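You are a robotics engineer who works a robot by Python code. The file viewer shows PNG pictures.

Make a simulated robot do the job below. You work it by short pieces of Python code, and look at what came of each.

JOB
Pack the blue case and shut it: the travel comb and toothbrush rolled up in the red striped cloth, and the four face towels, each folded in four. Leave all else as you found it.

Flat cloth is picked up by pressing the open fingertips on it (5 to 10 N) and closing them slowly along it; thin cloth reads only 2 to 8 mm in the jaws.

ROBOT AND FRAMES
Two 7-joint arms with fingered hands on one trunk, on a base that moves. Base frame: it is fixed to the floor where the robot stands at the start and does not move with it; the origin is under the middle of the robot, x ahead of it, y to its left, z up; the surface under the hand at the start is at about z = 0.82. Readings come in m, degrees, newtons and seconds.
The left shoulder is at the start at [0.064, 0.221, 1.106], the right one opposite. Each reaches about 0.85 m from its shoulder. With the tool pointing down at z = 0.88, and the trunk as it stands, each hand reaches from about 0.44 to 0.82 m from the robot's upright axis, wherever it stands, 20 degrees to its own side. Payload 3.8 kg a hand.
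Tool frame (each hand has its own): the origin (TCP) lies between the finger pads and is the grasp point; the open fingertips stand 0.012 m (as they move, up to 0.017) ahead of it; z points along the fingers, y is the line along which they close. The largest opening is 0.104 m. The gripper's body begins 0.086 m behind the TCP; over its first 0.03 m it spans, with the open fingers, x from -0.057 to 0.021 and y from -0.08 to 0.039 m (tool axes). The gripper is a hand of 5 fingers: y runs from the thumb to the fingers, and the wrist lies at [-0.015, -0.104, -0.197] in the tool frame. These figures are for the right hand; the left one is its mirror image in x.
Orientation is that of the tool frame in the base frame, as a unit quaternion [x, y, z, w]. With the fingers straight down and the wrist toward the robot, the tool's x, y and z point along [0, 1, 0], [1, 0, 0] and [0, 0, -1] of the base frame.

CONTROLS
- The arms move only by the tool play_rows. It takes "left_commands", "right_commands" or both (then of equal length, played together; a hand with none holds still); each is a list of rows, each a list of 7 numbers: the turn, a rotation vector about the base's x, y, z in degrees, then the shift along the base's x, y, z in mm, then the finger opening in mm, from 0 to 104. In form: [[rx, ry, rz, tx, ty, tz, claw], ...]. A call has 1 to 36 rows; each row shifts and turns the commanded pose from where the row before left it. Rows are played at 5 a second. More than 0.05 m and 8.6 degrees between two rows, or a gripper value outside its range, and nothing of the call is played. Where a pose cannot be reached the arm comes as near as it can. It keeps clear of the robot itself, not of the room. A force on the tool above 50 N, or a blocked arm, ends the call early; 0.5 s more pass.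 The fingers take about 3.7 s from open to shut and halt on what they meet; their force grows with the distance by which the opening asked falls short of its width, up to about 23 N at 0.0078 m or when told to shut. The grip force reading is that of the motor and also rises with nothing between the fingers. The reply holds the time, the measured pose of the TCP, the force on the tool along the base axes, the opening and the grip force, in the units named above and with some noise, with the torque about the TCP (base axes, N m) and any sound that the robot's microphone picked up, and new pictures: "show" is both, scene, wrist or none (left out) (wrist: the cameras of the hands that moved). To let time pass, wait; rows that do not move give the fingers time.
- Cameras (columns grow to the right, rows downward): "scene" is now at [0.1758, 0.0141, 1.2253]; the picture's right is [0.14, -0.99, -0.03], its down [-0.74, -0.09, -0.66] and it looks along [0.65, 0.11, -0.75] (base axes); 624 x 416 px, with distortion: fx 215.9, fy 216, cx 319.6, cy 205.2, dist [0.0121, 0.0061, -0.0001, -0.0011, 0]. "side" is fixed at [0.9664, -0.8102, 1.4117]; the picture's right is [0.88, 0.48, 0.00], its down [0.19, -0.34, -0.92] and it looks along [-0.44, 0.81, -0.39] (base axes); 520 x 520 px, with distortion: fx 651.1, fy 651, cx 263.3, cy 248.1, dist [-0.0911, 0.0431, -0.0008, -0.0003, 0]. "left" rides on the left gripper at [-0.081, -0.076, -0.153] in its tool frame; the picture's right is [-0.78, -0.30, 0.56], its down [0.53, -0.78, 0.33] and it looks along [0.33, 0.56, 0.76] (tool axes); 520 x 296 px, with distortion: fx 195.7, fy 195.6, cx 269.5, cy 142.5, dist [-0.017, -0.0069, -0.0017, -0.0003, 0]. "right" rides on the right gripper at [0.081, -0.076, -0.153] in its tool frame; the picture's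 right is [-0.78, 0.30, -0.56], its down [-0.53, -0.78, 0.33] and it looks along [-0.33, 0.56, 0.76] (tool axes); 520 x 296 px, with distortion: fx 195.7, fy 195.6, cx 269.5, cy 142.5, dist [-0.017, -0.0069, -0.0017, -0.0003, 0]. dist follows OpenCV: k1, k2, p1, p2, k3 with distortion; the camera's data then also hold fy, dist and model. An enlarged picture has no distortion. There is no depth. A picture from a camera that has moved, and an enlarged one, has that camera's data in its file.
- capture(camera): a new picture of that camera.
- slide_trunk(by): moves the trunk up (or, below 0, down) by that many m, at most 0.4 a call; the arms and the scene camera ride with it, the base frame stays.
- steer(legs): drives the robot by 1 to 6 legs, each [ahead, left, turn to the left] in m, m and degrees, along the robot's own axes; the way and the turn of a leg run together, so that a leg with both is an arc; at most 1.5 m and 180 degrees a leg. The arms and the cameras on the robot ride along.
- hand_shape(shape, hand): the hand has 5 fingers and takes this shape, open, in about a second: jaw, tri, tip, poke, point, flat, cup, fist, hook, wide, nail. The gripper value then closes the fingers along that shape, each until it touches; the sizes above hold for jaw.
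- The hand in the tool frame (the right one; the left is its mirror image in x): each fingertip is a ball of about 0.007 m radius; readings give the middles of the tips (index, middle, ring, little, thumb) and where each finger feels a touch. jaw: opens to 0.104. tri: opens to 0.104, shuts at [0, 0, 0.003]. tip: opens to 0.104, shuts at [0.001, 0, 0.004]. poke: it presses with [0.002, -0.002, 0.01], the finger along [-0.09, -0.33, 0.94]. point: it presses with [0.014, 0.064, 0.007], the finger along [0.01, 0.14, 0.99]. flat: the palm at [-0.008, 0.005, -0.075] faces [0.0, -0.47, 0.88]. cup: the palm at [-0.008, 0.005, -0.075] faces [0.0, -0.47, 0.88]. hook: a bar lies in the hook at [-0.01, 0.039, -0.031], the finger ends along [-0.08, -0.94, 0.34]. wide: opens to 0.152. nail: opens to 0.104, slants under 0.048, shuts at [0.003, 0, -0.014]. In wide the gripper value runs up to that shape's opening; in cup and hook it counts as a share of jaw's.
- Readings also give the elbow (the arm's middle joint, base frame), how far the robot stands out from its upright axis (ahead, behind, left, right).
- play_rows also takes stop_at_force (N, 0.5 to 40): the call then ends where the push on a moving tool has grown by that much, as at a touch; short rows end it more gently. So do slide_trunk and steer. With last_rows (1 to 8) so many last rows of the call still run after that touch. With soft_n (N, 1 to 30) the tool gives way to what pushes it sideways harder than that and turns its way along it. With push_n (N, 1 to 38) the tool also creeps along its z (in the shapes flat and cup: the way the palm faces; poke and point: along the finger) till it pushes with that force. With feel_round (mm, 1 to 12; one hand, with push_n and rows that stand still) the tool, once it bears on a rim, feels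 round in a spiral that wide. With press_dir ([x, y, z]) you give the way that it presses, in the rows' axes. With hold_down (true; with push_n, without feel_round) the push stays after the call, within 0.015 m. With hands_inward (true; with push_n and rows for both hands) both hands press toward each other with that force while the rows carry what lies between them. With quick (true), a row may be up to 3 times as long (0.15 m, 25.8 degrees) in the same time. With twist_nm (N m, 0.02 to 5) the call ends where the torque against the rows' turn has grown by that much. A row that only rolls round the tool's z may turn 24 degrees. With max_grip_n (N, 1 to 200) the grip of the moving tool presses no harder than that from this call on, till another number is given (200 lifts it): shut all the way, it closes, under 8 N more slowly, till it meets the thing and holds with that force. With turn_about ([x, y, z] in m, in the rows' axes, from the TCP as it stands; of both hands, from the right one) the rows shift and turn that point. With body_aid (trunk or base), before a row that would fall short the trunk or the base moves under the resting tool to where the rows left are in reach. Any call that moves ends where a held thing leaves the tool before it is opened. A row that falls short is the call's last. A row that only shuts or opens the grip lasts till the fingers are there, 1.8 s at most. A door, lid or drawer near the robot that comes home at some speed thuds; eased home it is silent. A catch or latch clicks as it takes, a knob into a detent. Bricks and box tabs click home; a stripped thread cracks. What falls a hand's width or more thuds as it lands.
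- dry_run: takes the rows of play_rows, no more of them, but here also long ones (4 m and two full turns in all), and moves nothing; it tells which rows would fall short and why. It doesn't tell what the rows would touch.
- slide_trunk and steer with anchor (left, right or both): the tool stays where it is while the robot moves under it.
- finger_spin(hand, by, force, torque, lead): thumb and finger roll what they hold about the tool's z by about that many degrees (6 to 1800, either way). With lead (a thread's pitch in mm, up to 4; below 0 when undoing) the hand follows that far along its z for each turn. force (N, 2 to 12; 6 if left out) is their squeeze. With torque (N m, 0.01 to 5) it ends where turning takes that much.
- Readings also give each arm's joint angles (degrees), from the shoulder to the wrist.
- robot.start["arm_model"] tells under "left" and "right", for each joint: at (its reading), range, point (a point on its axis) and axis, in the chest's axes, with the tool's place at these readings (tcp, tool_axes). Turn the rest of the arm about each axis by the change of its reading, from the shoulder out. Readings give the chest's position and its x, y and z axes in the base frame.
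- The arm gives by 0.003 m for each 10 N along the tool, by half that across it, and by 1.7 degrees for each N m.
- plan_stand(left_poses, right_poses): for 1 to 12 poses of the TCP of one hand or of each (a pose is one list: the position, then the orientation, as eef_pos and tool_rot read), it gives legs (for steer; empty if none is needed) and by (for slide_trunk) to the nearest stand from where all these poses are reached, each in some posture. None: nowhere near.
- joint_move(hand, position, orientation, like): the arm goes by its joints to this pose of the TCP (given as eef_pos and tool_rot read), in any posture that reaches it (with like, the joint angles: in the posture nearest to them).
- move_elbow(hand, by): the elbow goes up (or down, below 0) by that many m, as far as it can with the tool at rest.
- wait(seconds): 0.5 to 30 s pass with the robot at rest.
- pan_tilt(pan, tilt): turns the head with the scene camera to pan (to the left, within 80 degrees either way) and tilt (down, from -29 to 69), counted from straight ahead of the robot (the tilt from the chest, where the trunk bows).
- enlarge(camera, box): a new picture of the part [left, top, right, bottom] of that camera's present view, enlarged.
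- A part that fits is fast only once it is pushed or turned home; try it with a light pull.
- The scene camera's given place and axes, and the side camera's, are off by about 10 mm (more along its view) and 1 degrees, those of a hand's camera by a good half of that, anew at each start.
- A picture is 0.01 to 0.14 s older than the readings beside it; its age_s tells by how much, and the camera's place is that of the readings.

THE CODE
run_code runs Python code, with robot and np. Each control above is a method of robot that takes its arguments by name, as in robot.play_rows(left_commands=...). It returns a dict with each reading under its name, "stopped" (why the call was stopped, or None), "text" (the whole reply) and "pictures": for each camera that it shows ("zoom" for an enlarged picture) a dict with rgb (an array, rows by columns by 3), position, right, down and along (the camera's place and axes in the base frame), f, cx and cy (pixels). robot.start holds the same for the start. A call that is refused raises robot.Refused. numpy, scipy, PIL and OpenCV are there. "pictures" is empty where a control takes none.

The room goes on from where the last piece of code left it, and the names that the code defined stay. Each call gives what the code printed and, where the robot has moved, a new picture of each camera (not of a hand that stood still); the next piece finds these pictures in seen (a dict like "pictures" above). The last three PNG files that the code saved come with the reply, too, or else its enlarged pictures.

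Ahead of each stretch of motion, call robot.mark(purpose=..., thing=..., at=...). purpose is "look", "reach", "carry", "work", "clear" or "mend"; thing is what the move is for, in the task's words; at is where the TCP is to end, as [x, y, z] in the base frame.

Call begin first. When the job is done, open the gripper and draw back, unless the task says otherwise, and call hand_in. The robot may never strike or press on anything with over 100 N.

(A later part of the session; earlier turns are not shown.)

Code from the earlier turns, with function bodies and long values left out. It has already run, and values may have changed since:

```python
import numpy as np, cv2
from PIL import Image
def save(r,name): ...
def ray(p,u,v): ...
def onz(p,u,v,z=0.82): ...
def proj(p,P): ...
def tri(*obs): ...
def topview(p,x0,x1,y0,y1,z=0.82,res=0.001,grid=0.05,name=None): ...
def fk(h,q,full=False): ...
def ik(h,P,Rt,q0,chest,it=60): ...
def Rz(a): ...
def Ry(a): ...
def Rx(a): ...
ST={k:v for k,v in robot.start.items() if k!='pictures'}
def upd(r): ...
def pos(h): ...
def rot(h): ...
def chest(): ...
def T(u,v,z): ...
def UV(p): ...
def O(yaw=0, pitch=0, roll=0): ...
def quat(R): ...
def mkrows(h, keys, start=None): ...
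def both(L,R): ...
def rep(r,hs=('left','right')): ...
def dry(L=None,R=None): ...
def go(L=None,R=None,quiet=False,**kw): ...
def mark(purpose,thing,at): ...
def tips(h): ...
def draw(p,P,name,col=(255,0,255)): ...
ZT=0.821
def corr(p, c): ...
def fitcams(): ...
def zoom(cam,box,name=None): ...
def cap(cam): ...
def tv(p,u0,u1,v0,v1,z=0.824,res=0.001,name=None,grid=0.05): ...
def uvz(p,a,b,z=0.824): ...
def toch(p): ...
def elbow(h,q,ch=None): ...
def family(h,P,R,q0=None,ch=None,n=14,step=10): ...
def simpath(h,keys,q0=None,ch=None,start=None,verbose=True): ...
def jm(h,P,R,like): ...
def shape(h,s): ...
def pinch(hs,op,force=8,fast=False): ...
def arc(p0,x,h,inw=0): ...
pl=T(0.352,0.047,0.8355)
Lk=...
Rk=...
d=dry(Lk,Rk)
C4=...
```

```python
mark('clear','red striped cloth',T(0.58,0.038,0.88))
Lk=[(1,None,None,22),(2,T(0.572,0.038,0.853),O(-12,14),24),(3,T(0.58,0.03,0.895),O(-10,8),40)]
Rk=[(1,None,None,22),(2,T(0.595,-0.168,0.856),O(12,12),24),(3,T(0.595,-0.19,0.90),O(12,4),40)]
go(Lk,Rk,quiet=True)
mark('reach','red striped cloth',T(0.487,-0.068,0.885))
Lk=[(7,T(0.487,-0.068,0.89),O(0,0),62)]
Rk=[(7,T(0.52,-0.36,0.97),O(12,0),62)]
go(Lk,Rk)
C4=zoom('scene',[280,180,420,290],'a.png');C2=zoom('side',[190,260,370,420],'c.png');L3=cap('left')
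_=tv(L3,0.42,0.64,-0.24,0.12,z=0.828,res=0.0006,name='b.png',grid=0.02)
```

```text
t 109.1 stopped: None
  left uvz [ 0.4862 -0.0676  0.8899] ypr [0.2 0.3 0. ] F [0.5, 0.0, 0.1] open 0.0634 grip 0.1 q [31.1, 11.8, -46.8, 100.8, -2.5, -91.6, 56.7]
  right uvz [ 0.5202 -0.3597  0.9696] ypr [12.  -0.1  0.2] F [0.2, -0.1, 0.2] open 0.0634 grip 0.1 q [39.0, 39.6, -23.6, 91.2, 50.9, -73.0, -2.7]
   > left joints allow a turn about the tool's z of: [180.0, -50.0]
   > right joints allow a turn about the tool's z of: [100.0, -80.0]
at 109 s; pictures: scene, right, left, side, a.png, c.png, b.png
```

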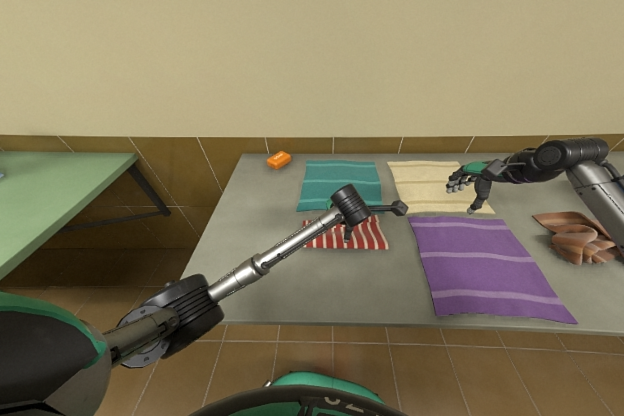

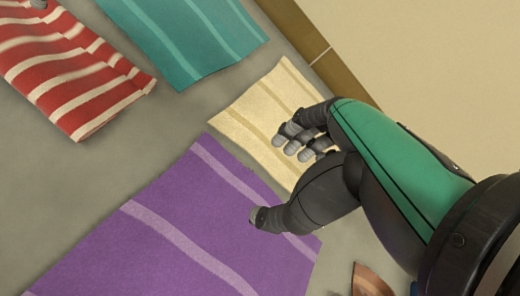

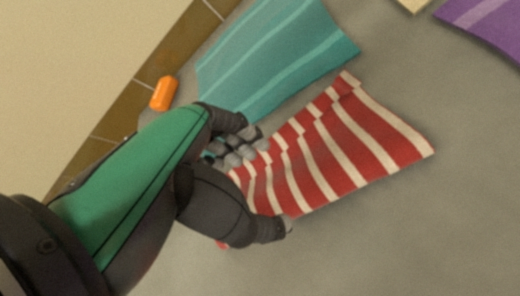

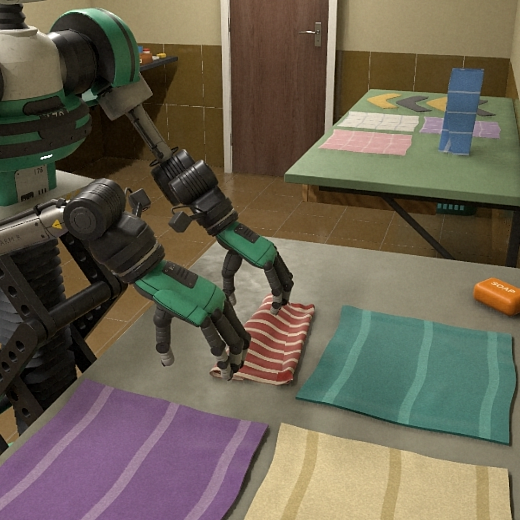

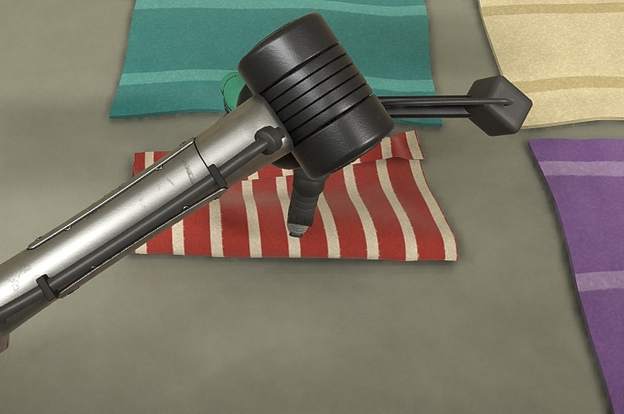

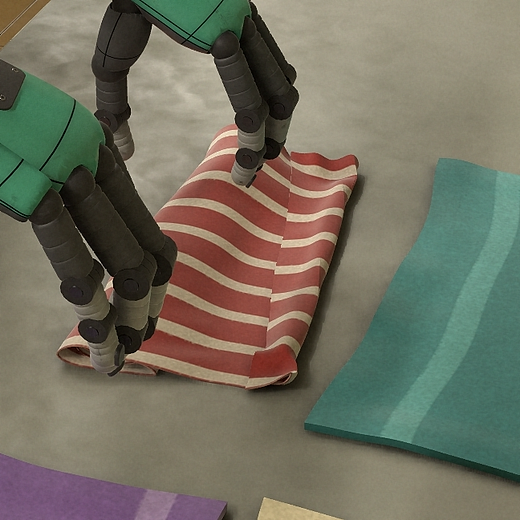

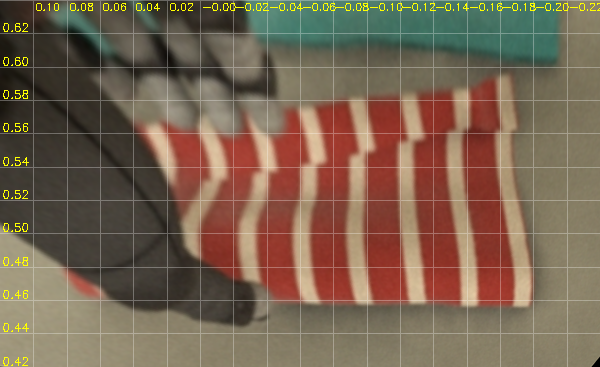

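```python
pl=T(0.4835,-0.070,0.834)
mark('reach','red striped cloth',pl)
go([(3,pl+[0,0,0.014],O(0,-1),63)],quiet=True)
r=go([(4,pl-[0,0,0.004],None,63)],stop_at_force=2.5)
r=go([(1,None,None,0),(3,None,None,0)],max_grip_n=7,push_n=2)
print(ST['left_fingertips'])
C2=zoom('side',[190,260,370,420],'c.png');L3=zoom('left',[160,50,480,290],'a.png');R3=zoom('right',[0,0,200,160],'b.png')
```

```text
t 111.8 stopped: stopped in row 4 (left hand): the force on the tool changed by as much as was asked; the commanded pose now lies on the row's line, as far along as the tool got
  left uvz [ 0.4837 -0.0706  0.8341] ypr [-0.1 -1.  -0.2] F [-0.2, 0.5, 1.0] open 0.064 grip 0.0 q [27.8, 12.6, -49.9, 95.4, -5.9, -82.6, 60.7]
   > left_touch: [-, -, -, -, [-0.0025, -0.0438, 0.0117]]
   > left joints allow a turn about the tool's z of: [160.0, -70.0]
   > stopped in row 4 (left hand): the force on the tool changed by as much as was asked; the commanded pose now lies on the row's line, as far along as the tool got
t 114.7 stopped: None
  left uvz [ 0.4839 -0.0706  0.8336] ypr [-0.1 -1.2 -0.2] F [0.3, 0.2, 0.5] open 0.0106 grip 6.9 q [27.8, 12.6, -50.0, 95.4, -6.0, -82.5, 60.8]
   > left_mean force: [0.21, 0.08, 0.61]
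   > right_mean force: [0.21, -0.16, 0.07]
   > left joints allow a turn about the tool's z of: [160.0, -70.0]
[[-0.0056, 0.0054, 0.0034], [0.0109, 0.0091, 0.003], [0.0276, 0.0046, -0.0004], [0.0433, 0.007, -0.0117], [-0.0005, -0.0142, 0.0017]]
at 115 s; pictures: scene, left, side, c.png, a.png, b.png
```

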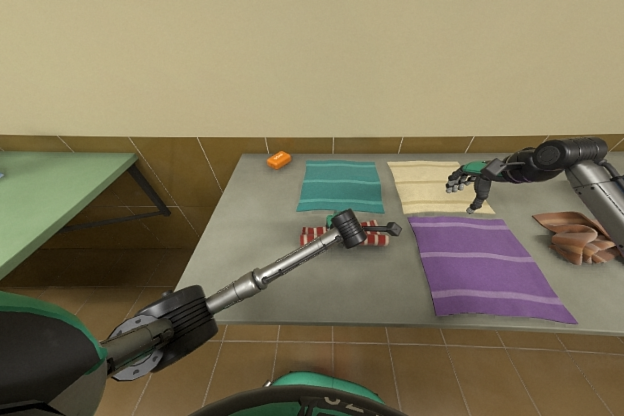

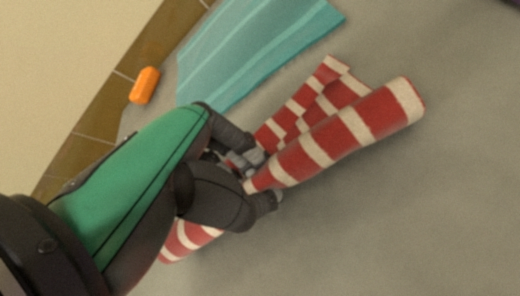

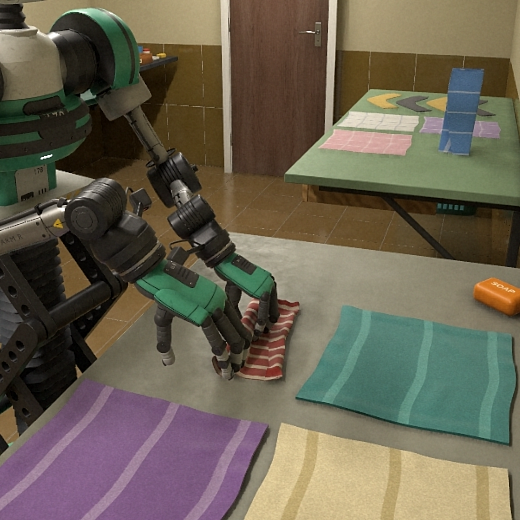

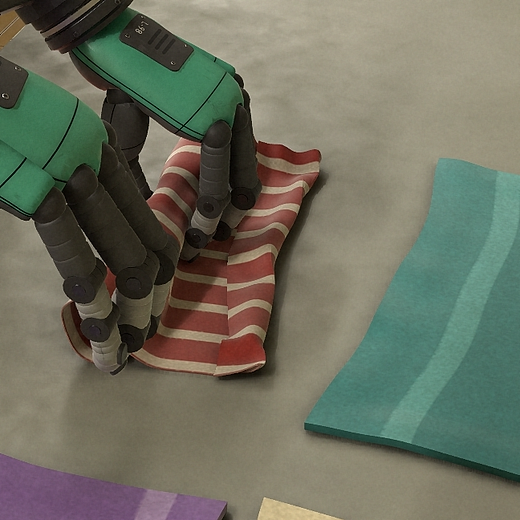

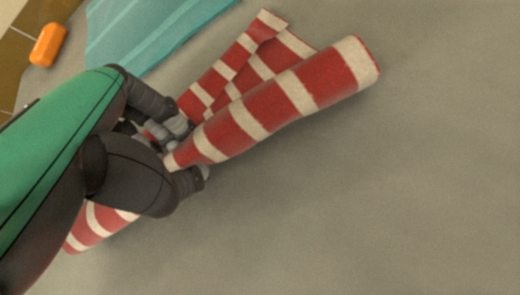

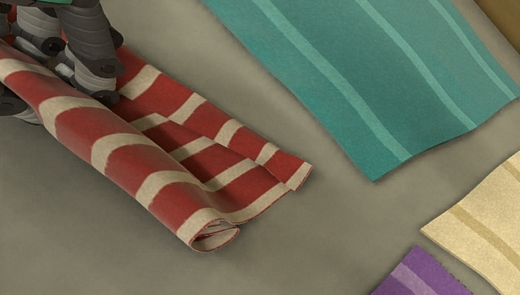

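```python
R3=zoom('right',[50,80,150,150],'a.png');L3=zoom('left',[200,120,340,240],'b.png');C4=zoom('scene',[290,205,400,265],'c.png')
```

```text
at 115 s; pictures: a.png, b.png, c.png
```

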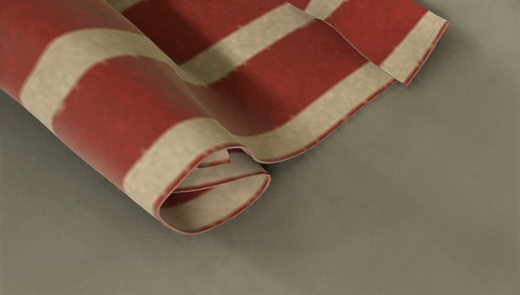

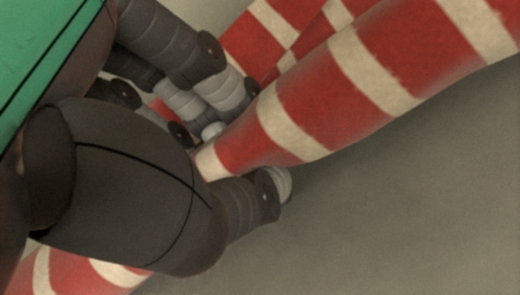

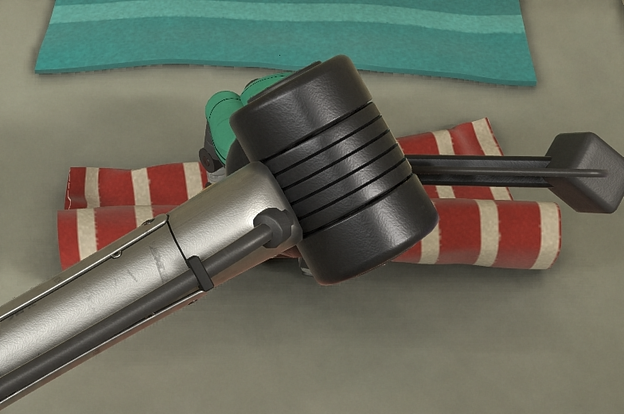

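```python
mark('work','red striped cloth',T(0.47,-0.07,0.96))
go([(1,None,None,0),(7,T(0.47,-0.070,0.96),O(0,-15),0)],max_grip_n=12)
print(ST['left_fingertips'])
C2=zoom('side',[170,200,350,400],'c.png');R3=zoom('right',[0,0,260,200],'a.png');C4=zoom('scene',[280,160,420,270],'b.png')
```

```text
t 118.1 stopped: None
  left uvz [ 0.47   -0.07    0.9589] ypr [ -0.2 -15.1  -0. ] F [0.7, 0.2, -0.2] open 0.0 grip 11.8 q [30.3, 14.6, -52.4, 114.6, -15.7, -95.1, 59.9]
   > left_touch: [[-0.0066, 0.0012, -0.0059], -, -, -, [-0.0014, -0.0164, -0.0221]]
   > left joints allow a turn about the tool's z of: [250.0, -50.0]
[[-0.0059, 0.0038, 0.0055], [0.0117, 0.0027, 0.0041], [0.0286, 0.0011, 0.0008], [0.0434, 0.0021, -0.0118], [-0.0016, -0.0147, 0.0028]]
at 119 s; pictures: scene, left, side, c.png, a.png, b.png
```

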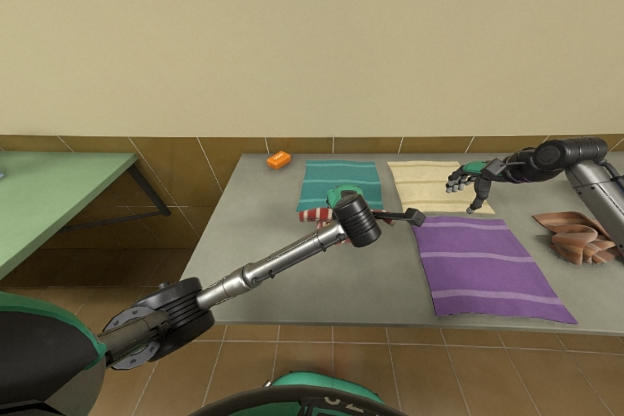

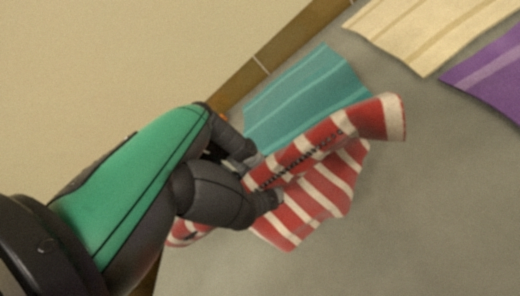

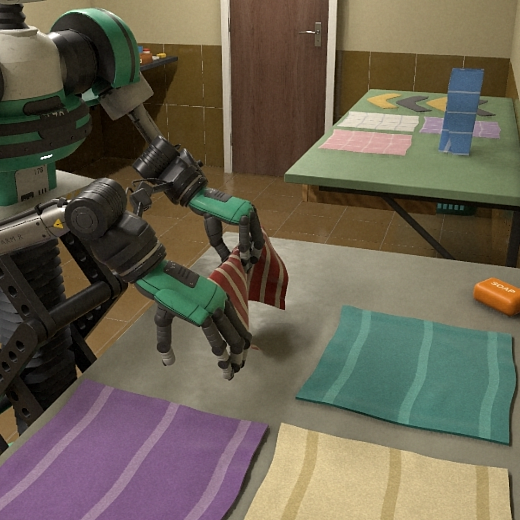

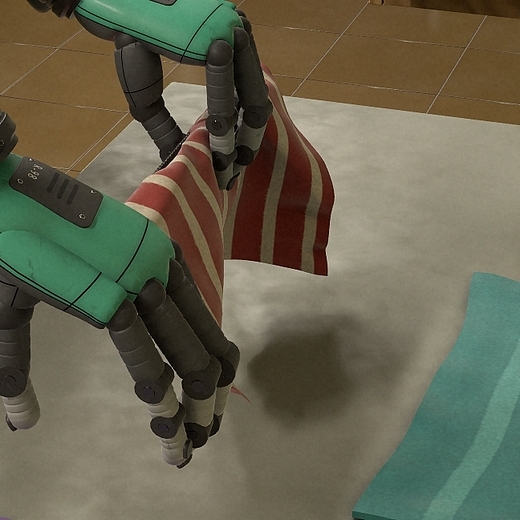

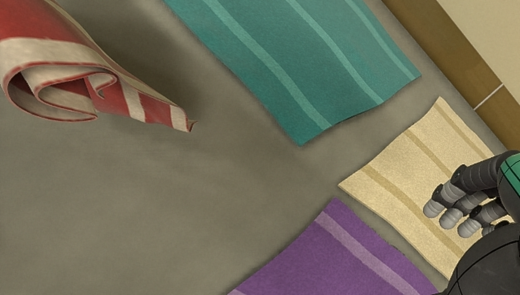

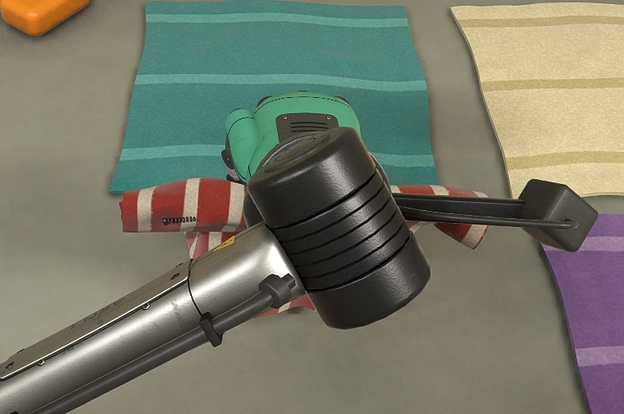

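```python
L3=zoom('left',[220,80,420,260],'a.png');R3=zoom('right',[0,0,130,100],'b.png');C2=zoom('side',[200,225,290,315],'c.png')
```

```text
at 122 s; pictures: a.png, b.png, c.png
```

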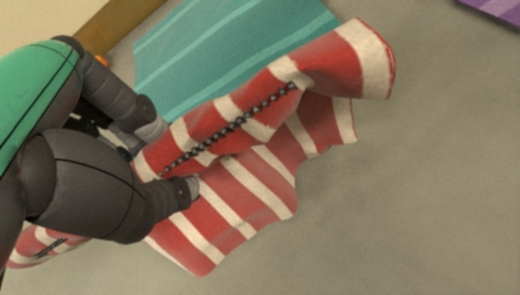

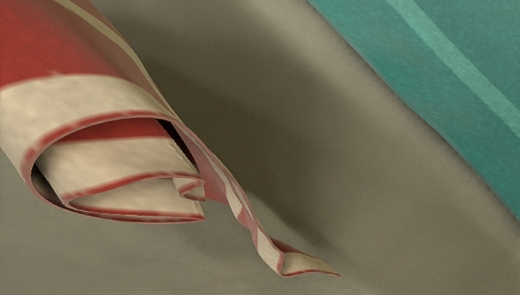

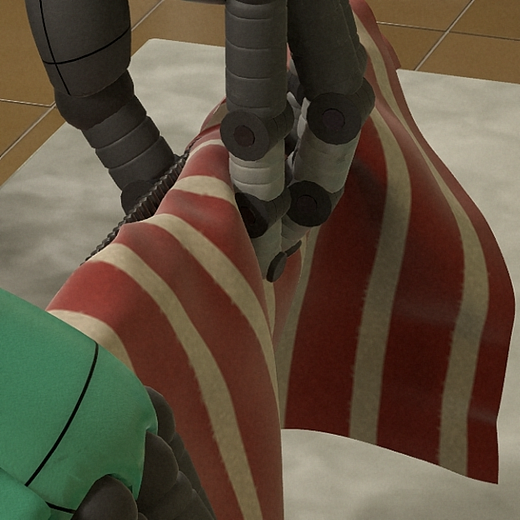

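```python
mark('work','red striped cloth',T(0.555,-0.07,0.85))
Lk=[(4,T(0.425,-0.070,0.93),O(0,-15),0),(4,T(0.455,-0.070,0.893),O(0,-20),0),(4,T(0.505,-0.070,0.868),O(0,-27),0),(4,T(0.553,-0.070,0.856),O(0,-33),0)]
d=dry(Lk);simpath('left',Lk)
if d['text'].startswith('every row'):
    go(Lk)
    C2=zoom('side',[170,250,350,420],'c.png');R3=zoom('right',[0,0,200,150],'a.png');L3=zoom('left',[150,50,480,290],'b.png')
```

```text
every row is in reach
left fingertips at the last pose, as now bent (base frame): [[0.562, 0.03, 0.854], [0.559, 0.047, 0.854], [0.552, 0.063, 0.856], [0.543, 0.077, 0.867], [0.546, 0.032, 0.844]]
left max err 0.0003 lowest elbow 0.983 [ 30.  16. -61.  89. -37. -69.  83.] [0.2181 0.2419 0.9948]
t 125.6 stopped: None
  left uvz [ 0.5535 -0.0695  0.8559] ypr [ -0.  -33.    0.2] F [-0.1, 0.1, -0.5] open 0.0 grip 12.3 q [30.2, 16.3, -61.2, 88.9, -37.4, -68.7, 82.7]
   > left_touch: [[-0.0066, 0.0004, -0.007], -, -, -, [-0.0013, -0.0092, 0.0013]]
   > left joints allow a turn about the tool's z of: [100.0, -70.0]
at 126 s; pictures: scene, left, side, c.png, a.png, b.png
```

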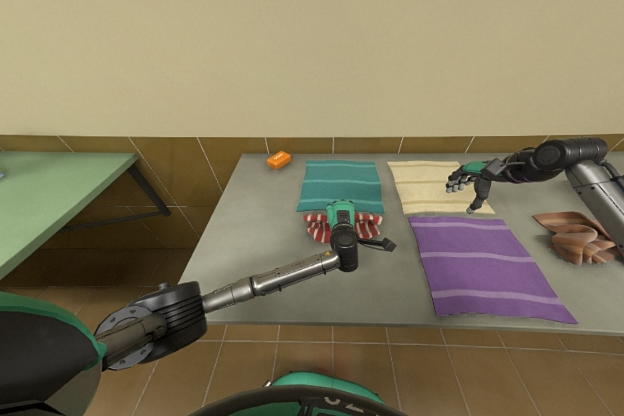

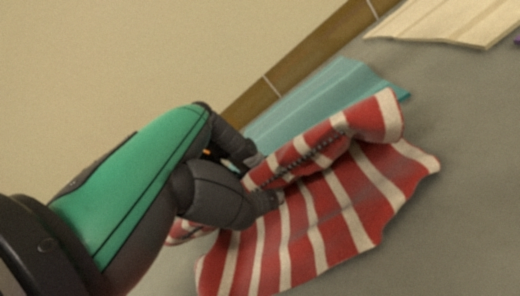

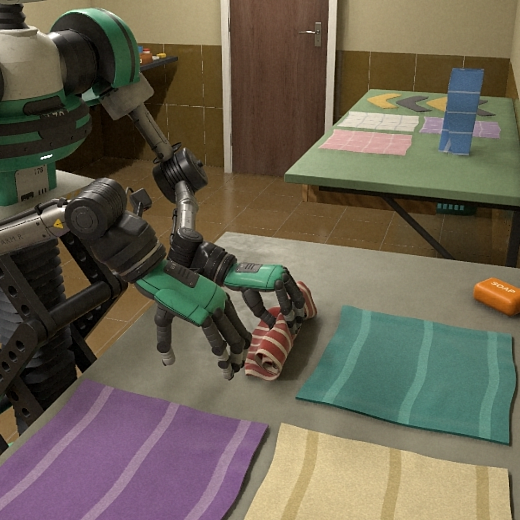

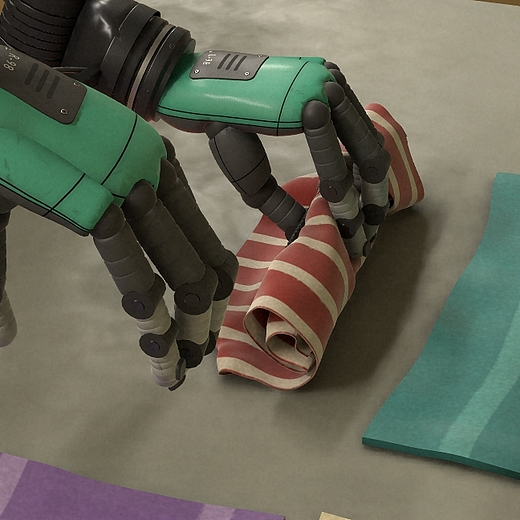

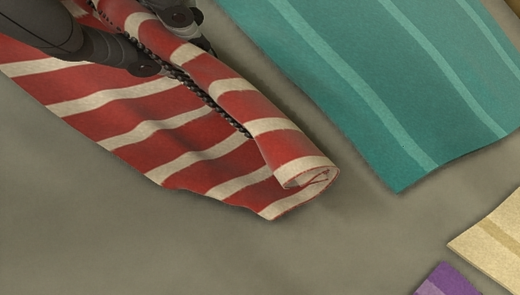

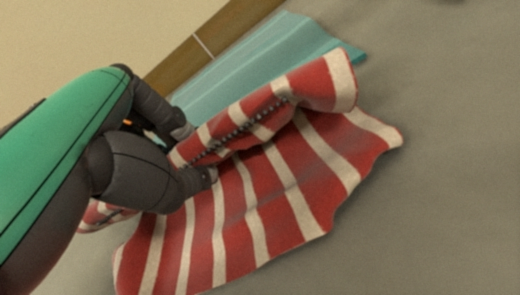

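```python
mark('clear','red striped cloth',T(0.53,-0.07,0.92))
Lk=[(2,T(0.556,-0.070,0.848),O(0,-30),0),(4,T(0.553,-0.070,0.848),O(0,-22),28),(4,T(0.548,-0.070,0.850),O(0,-14),58),(2,None,None,62),(5,T(0.535,-0.070,0.915),O(0,0),66)]
go(Lk)
C2=zoom('side',[170,250,350,420],'c.png');R3=zoom('right',[0,0,200,150],'a.png');L3=cap('left')
_=tv(L3,0.42,0.64,-0.24,0.12,z=0.828,res=0.0006,name='b.png',grid=0.02)
```

```text
t 130.6 stopped: None
  left uvz [ 0.5351 -0.0704  0.9146] ypr [-0.1  0.1  0.2] F [0.4, -0.3, 0.3] open 0.064 grip 0.1 q [40.1, 11.3, -46.6, 92.7, 3.8, -89.7, 55.1]
   > left joints allow a turn about the tool's z of: [140.0, -70.0]
at 131 s; pictures: scene, left, side, c.png, a.png, b.png
```

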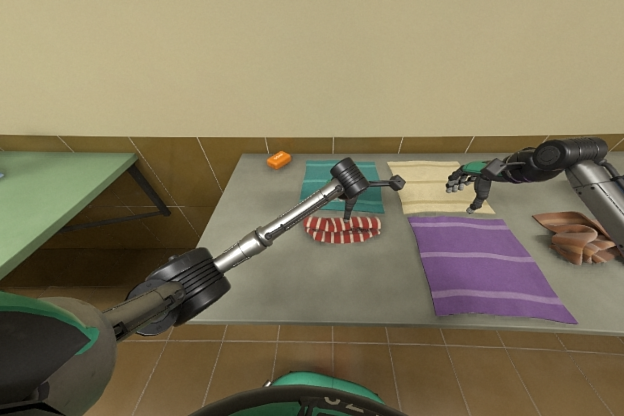

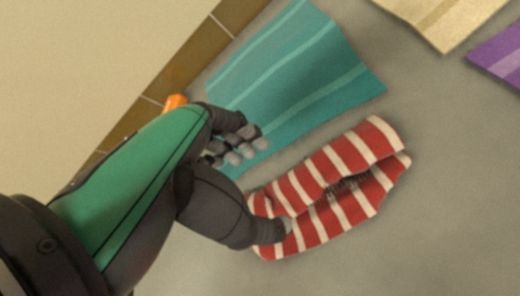

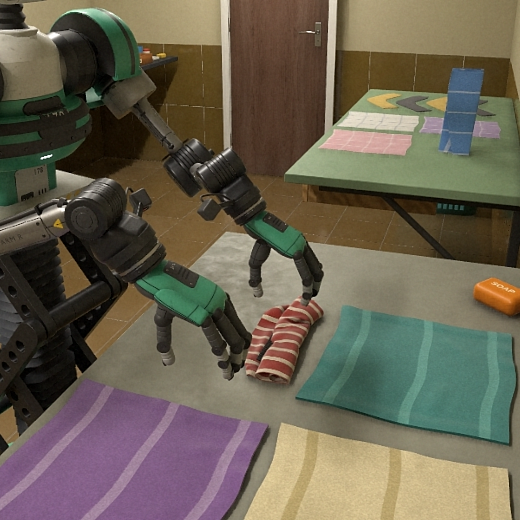

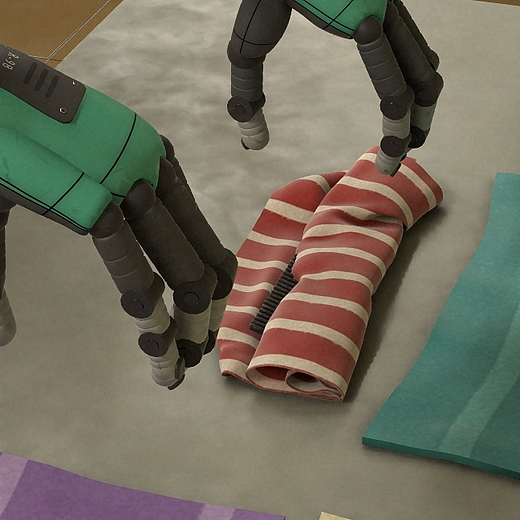

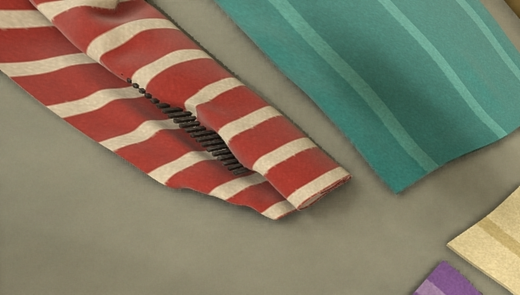

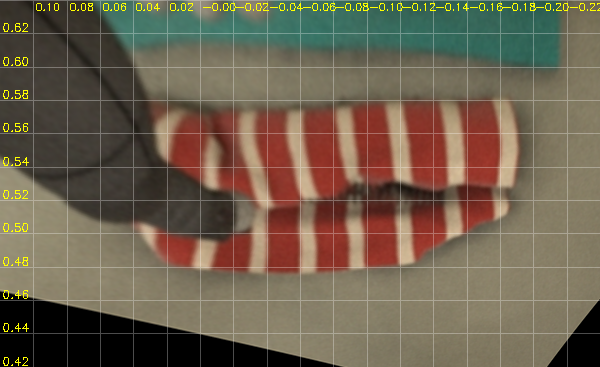

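```python
C4=zoom('scene',[295,205,395,255],'a.png');C2=zoom('side',[235,290,335,390],'c.png');R3=zoom('right',[0,0,130,90],'b.png')
```

```text
at 131 s; pictures: a.png, c.png, b.png
```

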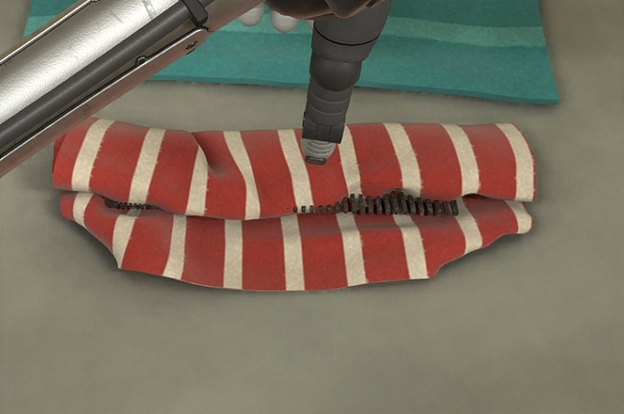

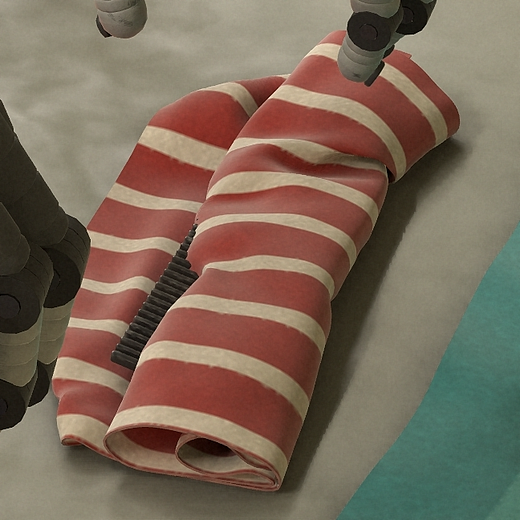

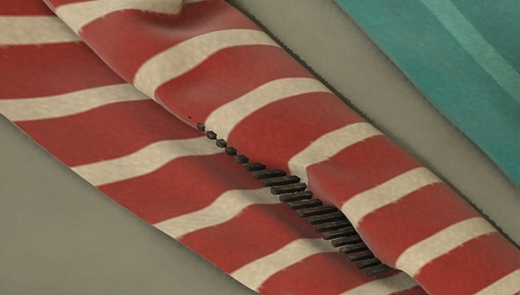

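```python
def t3(*o):
    X,e=tri(*o);return UV(X).round(4),e
print('comb corner',t3((C4,457,212),(C2,112,360),(R3,366,276)))
print('comb entry',t3((C4,297,209),(C2,196,224),(R3,190,118)))
print('tail R corner',t3((C4,530,231),(C2,62,443)))
print('near wall R end',t3((C4,535,200),(C2,103,441)))
print('far fold R end',t3((C4,527,133),(C2,281,470)))
print('far fold L end',t3((C4,82,120),(C2,459,118)))
_=tv(C4,0.44,0.63,-0.22,0.10,z=0.833,res=0.0005,name='a.png',grid=0.02)
_=tv(zoom('side',[225,280,345,400]),0.44,0.63,-0.22,0.10,z=0.833,res=0.0005,name='b.png',grid=0.02)
```

```text
comb corner (array([ 0.5212, -0.1436,  0.8354]), [0.0005, 0.0021, 0.0016])
comb entry (array([ 0.5228, -0.0635,  0.8387]), [0.0016, 0.0018, 0.0033])
tail R corner (array([ 0.516 , -0.18  ,  0.8268]), [0.0004, 0.0004])
near wall R end (array([ 0.5304, -0.184 ,  0.8331]), [0.0005, 0.0005])
far fold R end (array([ 0.5812, -0.1866,  0.8321]), [0.0047, 0.0047])
far fold L end (array([0.5863, 0.0447, 0.8301]), [0.001, 0.001])
at 131 s; pictures: a.png, b.png
```

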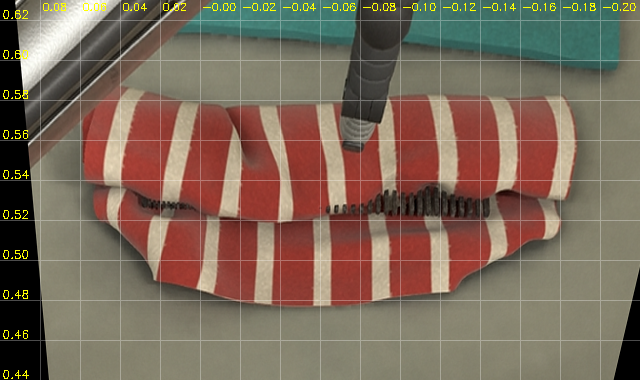

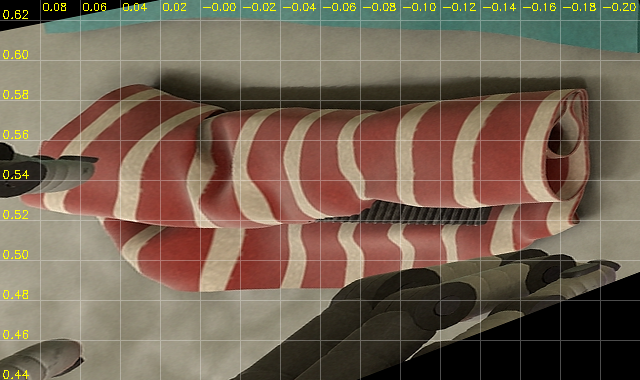

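```python
pr=T(0.552,-0.118,0.8385)
mark('mend','travel comb',pr)
Lk=[(8,T(0.56,0.13,0.93),O(-12,0),30)]
Rk=[(3,T(0.53,-0.30,0.95),O(8,0),70),(6,pr+[0,0,0.045],O(0,0),70),(4,pr,None,70)]
d=dry(Lk,Rk)
if d['text'].startswith('every row'):
    go(Lk,Rk)
    R3=zoom('right',[130,80,370,280],'a.png')
    go(R=[(6,T(0.558,-0.118,0.8385),None,38),(2,None,None,38)],max_grip_n=3)
    print(ST['right_fingertips'])
    R3=zoom('right',[130,80,370,280],'b.png');C2=zoom('side',[215,280,345,400],'c.png')
```

```text
every row is in reach
left fingertips at the last pose, as now bent (base frame): [[0.566, 0.226, 0.926], [0.566, 0.243, 0.926], [0.566, 0.26, 0.93], [0.568, 0.274, 0.942], [0.486, 0.234, 0.927]]
right fingertips at the last pose, as now bent (base frame): [[0.6, 0.001, 0.835], [0.603, -0.016, 0.835], [0.607, -0.033, 0.839], [0.612, -0.046, 0.851], [0.526, -0.02, 0.836]]
t 133.6 stopped: None
  left uvz [0.5605 0.1299 0.9304] ypr [-11.8  -0.1  -0.1] F [0.1, 0.0, 0.1] open 0.0317 grip 0.0 q [27.6, 42.4, -27.5, 107.9, 30.5, -75.2, 32.5]
  right uvz [ 0.5519 -0.1175  0.8392] ypr [0.1 0.1 0.1] F [0.0, -0.1, 0.2] open 0.0717 grip 0.1 q [37.4, 10.0, -45.0, 79.1, 11.1, -66.2, 33.0]
   > left joints allow a turn about the tool's z of: [190.0, -70.0]
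   > right joints allow a turn about the tool's z of: [80.0, -90.0]
t 136.2 stopped: None
  right uvz [ 0.5579 -0.118   0.8384] ypr [0.1 0.1 0.1] F [0.1, -0.3, 1.2] open 0.0307 grip 1.1 q [38.2, 9.4, -44.9, 77.4, 11.3, -65.5, 32.6]
   > left_mean force: [-0.06, -0.12, 0.17]
   > right_mean force: [-0.06, -0.23, 0.38]
   > right_touch: [-, -, -, -, [0.0013, -0.0192, 0.0054]]
   > right joints allow a turn about the tool's z of: [80.0, -80.0]
[[0.0057, 0.022, 0.0037], [-0.0111, 0.0227, 0.0042], [-0.0287, 0.0175, 0.0004], [-0.043, 0.0193, -0.0115], [-0.0002, -0.0254, 0.0034]]
at 136 s; pictures: scene, right, left, side, a.png, b.png, c.png
```

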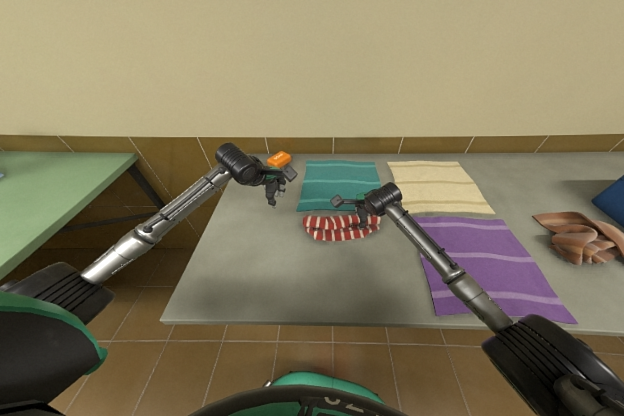

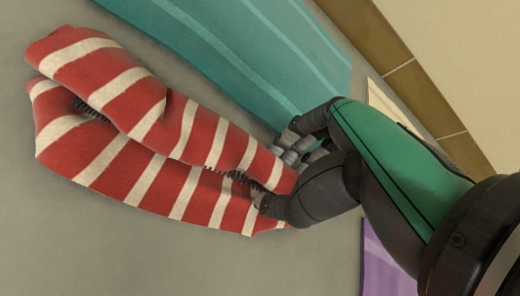

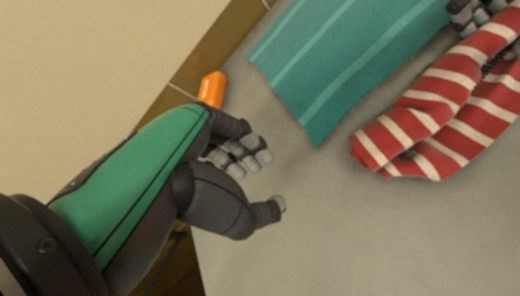

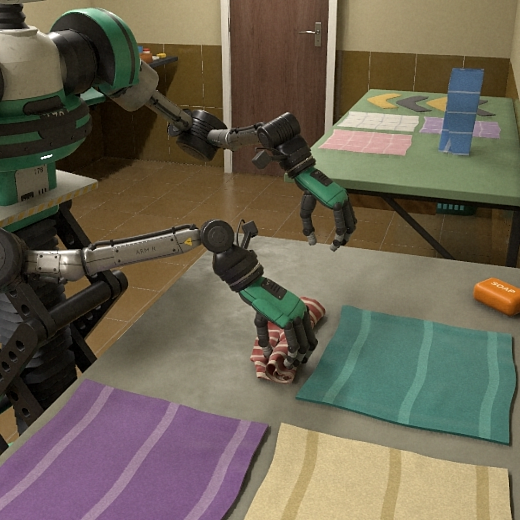

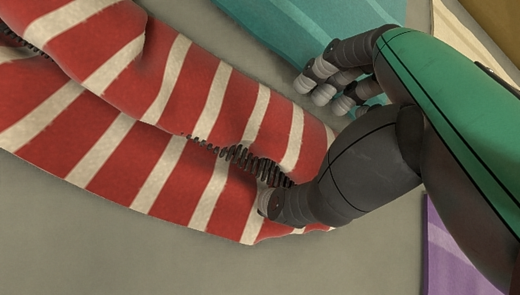

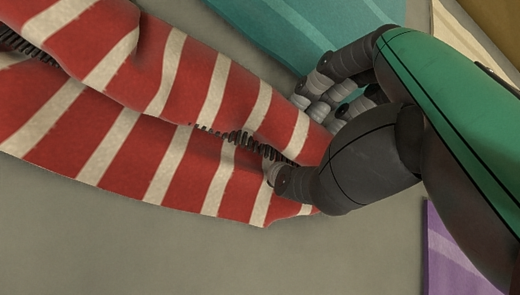

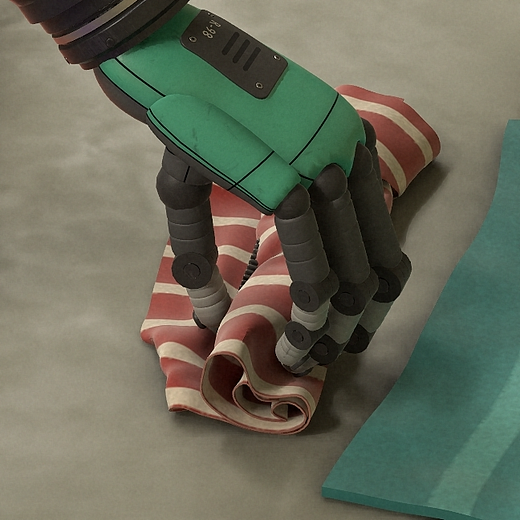

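```python
mark('reach','red striped cloth',T(0.575,-0.168,0.875))
Rk=[(3,T(0.556,-0.118,0.846),O(0,0),58),(3,T(0.560,-0.13,0.878),O(4,0),58),(4,T(0.573,-0.172,0.878),O(12,3),30)]
Lk=[(4,T(0.565,0.11,0.92),O(-12,0),30),(6,T(0.577,0.042,0.885),O(-12,3),30)]
go(Lk,Rk)
C4=zoom('scene',[295,200,395,255],'a.png');R3=cap('right');L3=cap('left')
a=tv(R3,0.46,0.63,-0.22,0.10,z=0.832,res=0.0005,grid=0.02);b=tv(L3,0.46,0.63,-0.22,0.10,z=0.832,res=0.0005,grid=0.02)
Image.fromarray(np.vstack([a,b])).save('b.png');C2=zoom('side',[215,280,345,400],'c.png')
```

```text
t 138.9 stopped: None
  left uvz [0.5771 0.0423 0.8847] ypr [-12.1   3.2   0.2] F [0.1, 0.1, 0.5] open 0.0317 grip 0.0 q [35.9, 27.1, -37.2, 93.0, 21.8, -75.7, 34.0]
  right uvz [ 0.573  -0.1732  0.8773] ypr [11.9  2.8 -0.1] F [0.1, -0.6, -0.4] open 0.0333 grip 2.3 q [44.8, 15.8, -41.6, 75.9, 29.9, -66.7, 12.3]
   > left joints allow a turn about the tool's z of: [110.0, -110.0]
   > right joints allow a turn about the tool's z of: [90.0, -60.0]
at 140 s; pictures: scene, right, left, side, a.png, b.png, c.png
```

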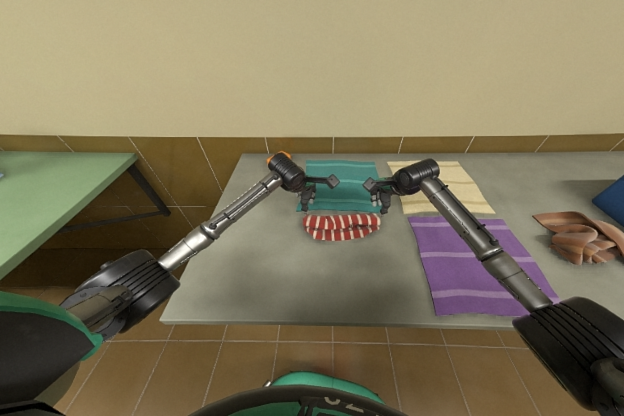

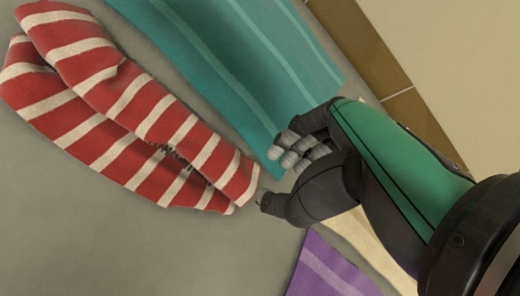

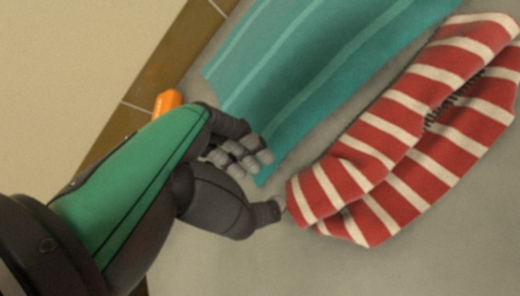

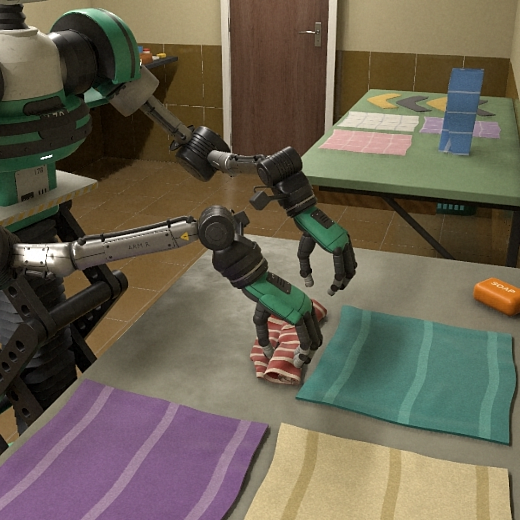

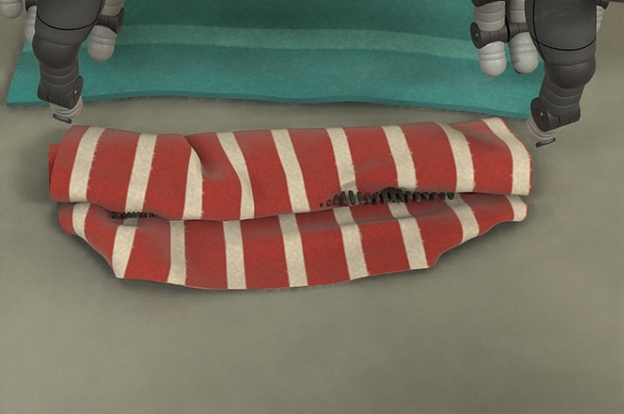

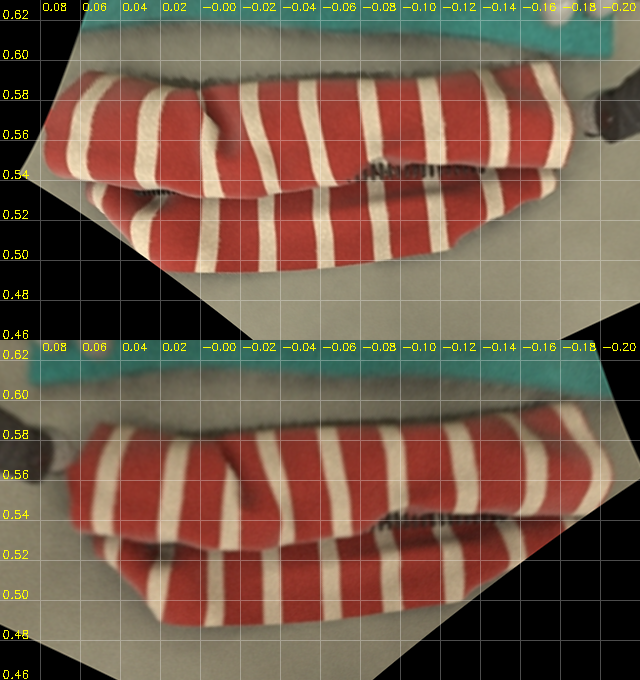

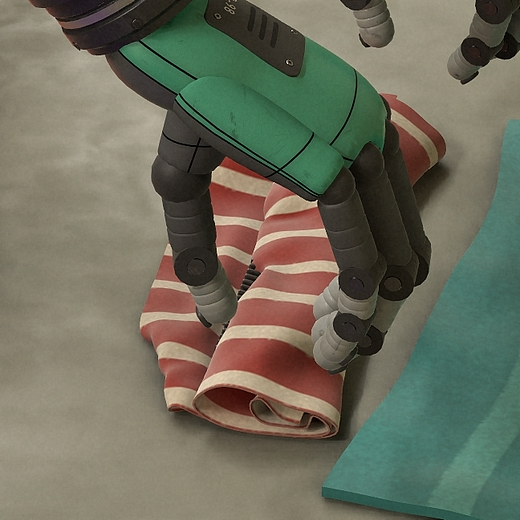

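```python
mark('reach','red striped cloth',T(0.568,-0.166,0.835))
Rk=[(4,T(0.584,-0.166,0.8395),O(12,4),28),(3,T(0.568,-0.166,0.8355),O(12,4),28)]
Lk=[(4,T(0.577,0.039,0.8395),O(-12,4),28),(3,T(0.561,0.039,0.8355),O(-12,4),28)]
d=dry(Lk,Rk)
if d['text'].startswith('every row'):
    go(Lk,Rk,max_grip_n=200)
    r=pinch(('left','right'),28,force=5)
    R3=zoom('right',[0,30,370,296],'a.png');L3=zoom('left',[180,0,520,280],'b.png');C2=zoom('side',[215,280,345,400],'c.png')
```

```text
every row is in reach
left fingertips at the last pose, as now bent (base frame): [[0.565, 0.137, 0.83], [0.565, 0.154, 0.83], [0.567, 0.171, 0.834], [0.57, 0.185, 0.846], [0.52, 0.144, 0.834]]
right fingertips at the last pose, as now bent (base frame): [[0.606, -0.042, 0.831], [0.614, -0.057, 0.831], [0.621, -0.072, 0.834], [0.629, -0.085, 0.847], [0.567, -0.064, 0.835]]
t 141.5 stopped: None
  left uvz [0.5604 0.0393 0.8349] ypr [-12.1   3.7  -0. ] F [0.2, 0.1, 0.2] open 0.0298 grip 0.0 q [31.7, 26.9, -39.7, 90.8, 18.9, -69.9, 36.5]
  right uvz [ 0.5674 -0.1645  0.8363] ypr [11.9  3.9  0. ] F [0.4, -0.4, 0.1] open 0.0282 grip 0.1 q [42.7, 13.8, -42.9, 71.1, 28.3, -62.3, 12.0]
   > left joints allow a turn about the tool's z of: [110.0, -110.0]
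   > right joints allow a turn about the tool's z of: [90.0, -60.0]
t 143.2 stopped: None
  left uvz [0.5615 0.0387 0.8339] ypr [-12.    3.4  -0.4] F [1.9, 0.0, 5.1] open 0.0234 grip 1.4 q [31.5, 26.8, -39.5, 90.6, 18.8, -69.2, 36.4]
  right uvz [ 0.568  -0.1645  0.8331] ypr [11.9  3.6  0.1] F [1.1, -0.4, 5.0] open 0.0282 grip 0.1 q [42.6, 13.6, -42.9, 70.6, 28.2, -61.5, 11.9]
   > left_mean force: [1.12, 0.5, 4.1]
   > left_touch: [[-0.0099, 0.0212, 0.0123], -, -, -, -]
   > right_mean force: [1.1, -0.08, 3.13]
   > right_touch: [[0.0107, 0.0206, 0.0108], -, -, -, -]
   > left joints allow a turn about the tool's z of: [110.0, -110.0]
   > right joints allow a turn about the tool's z of: [90.0, -60.0]
t 146.6 stopped: None
  left uvz [0.5598 0.0385 0.833 ] ypr [-12.2   3.6  -0.3] F [-1.0, -0.9, 6.4] open 0.0058 grip 22.7 q [31.4, 26.8, -39.5, 90.5, 19.0, -69.4, 36.3]
  right uvz [ 0.568  -0.1654  0.8321] ypr [11.9  3.6  0.1] F [1.1, -1.4, 5.7] open 0.0045 grip 22.8 q [42.6, 13.6, -42.8, 70.3, 28.3, -61.3, 11.7]
   > left_mean force: [0.22, 0.03, 4.84]
   > left_touch: [[-0.0088, 0.0119, 0.0119], -, -, -, -]
   > right_mean force: [0.7, -0.29, 4.83]
   > right_touch: [[0.0079, 0.0102, 0.0117], -, -, -, -]
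   > left joints allow a turn about the tool's z of: [100.0, -110.0]
   > right joints allow a turn about the tool's z of: [90.0, -60.0]
at 147 s; pictures: scene, right, left, side, a.png, b.png, c.png
```

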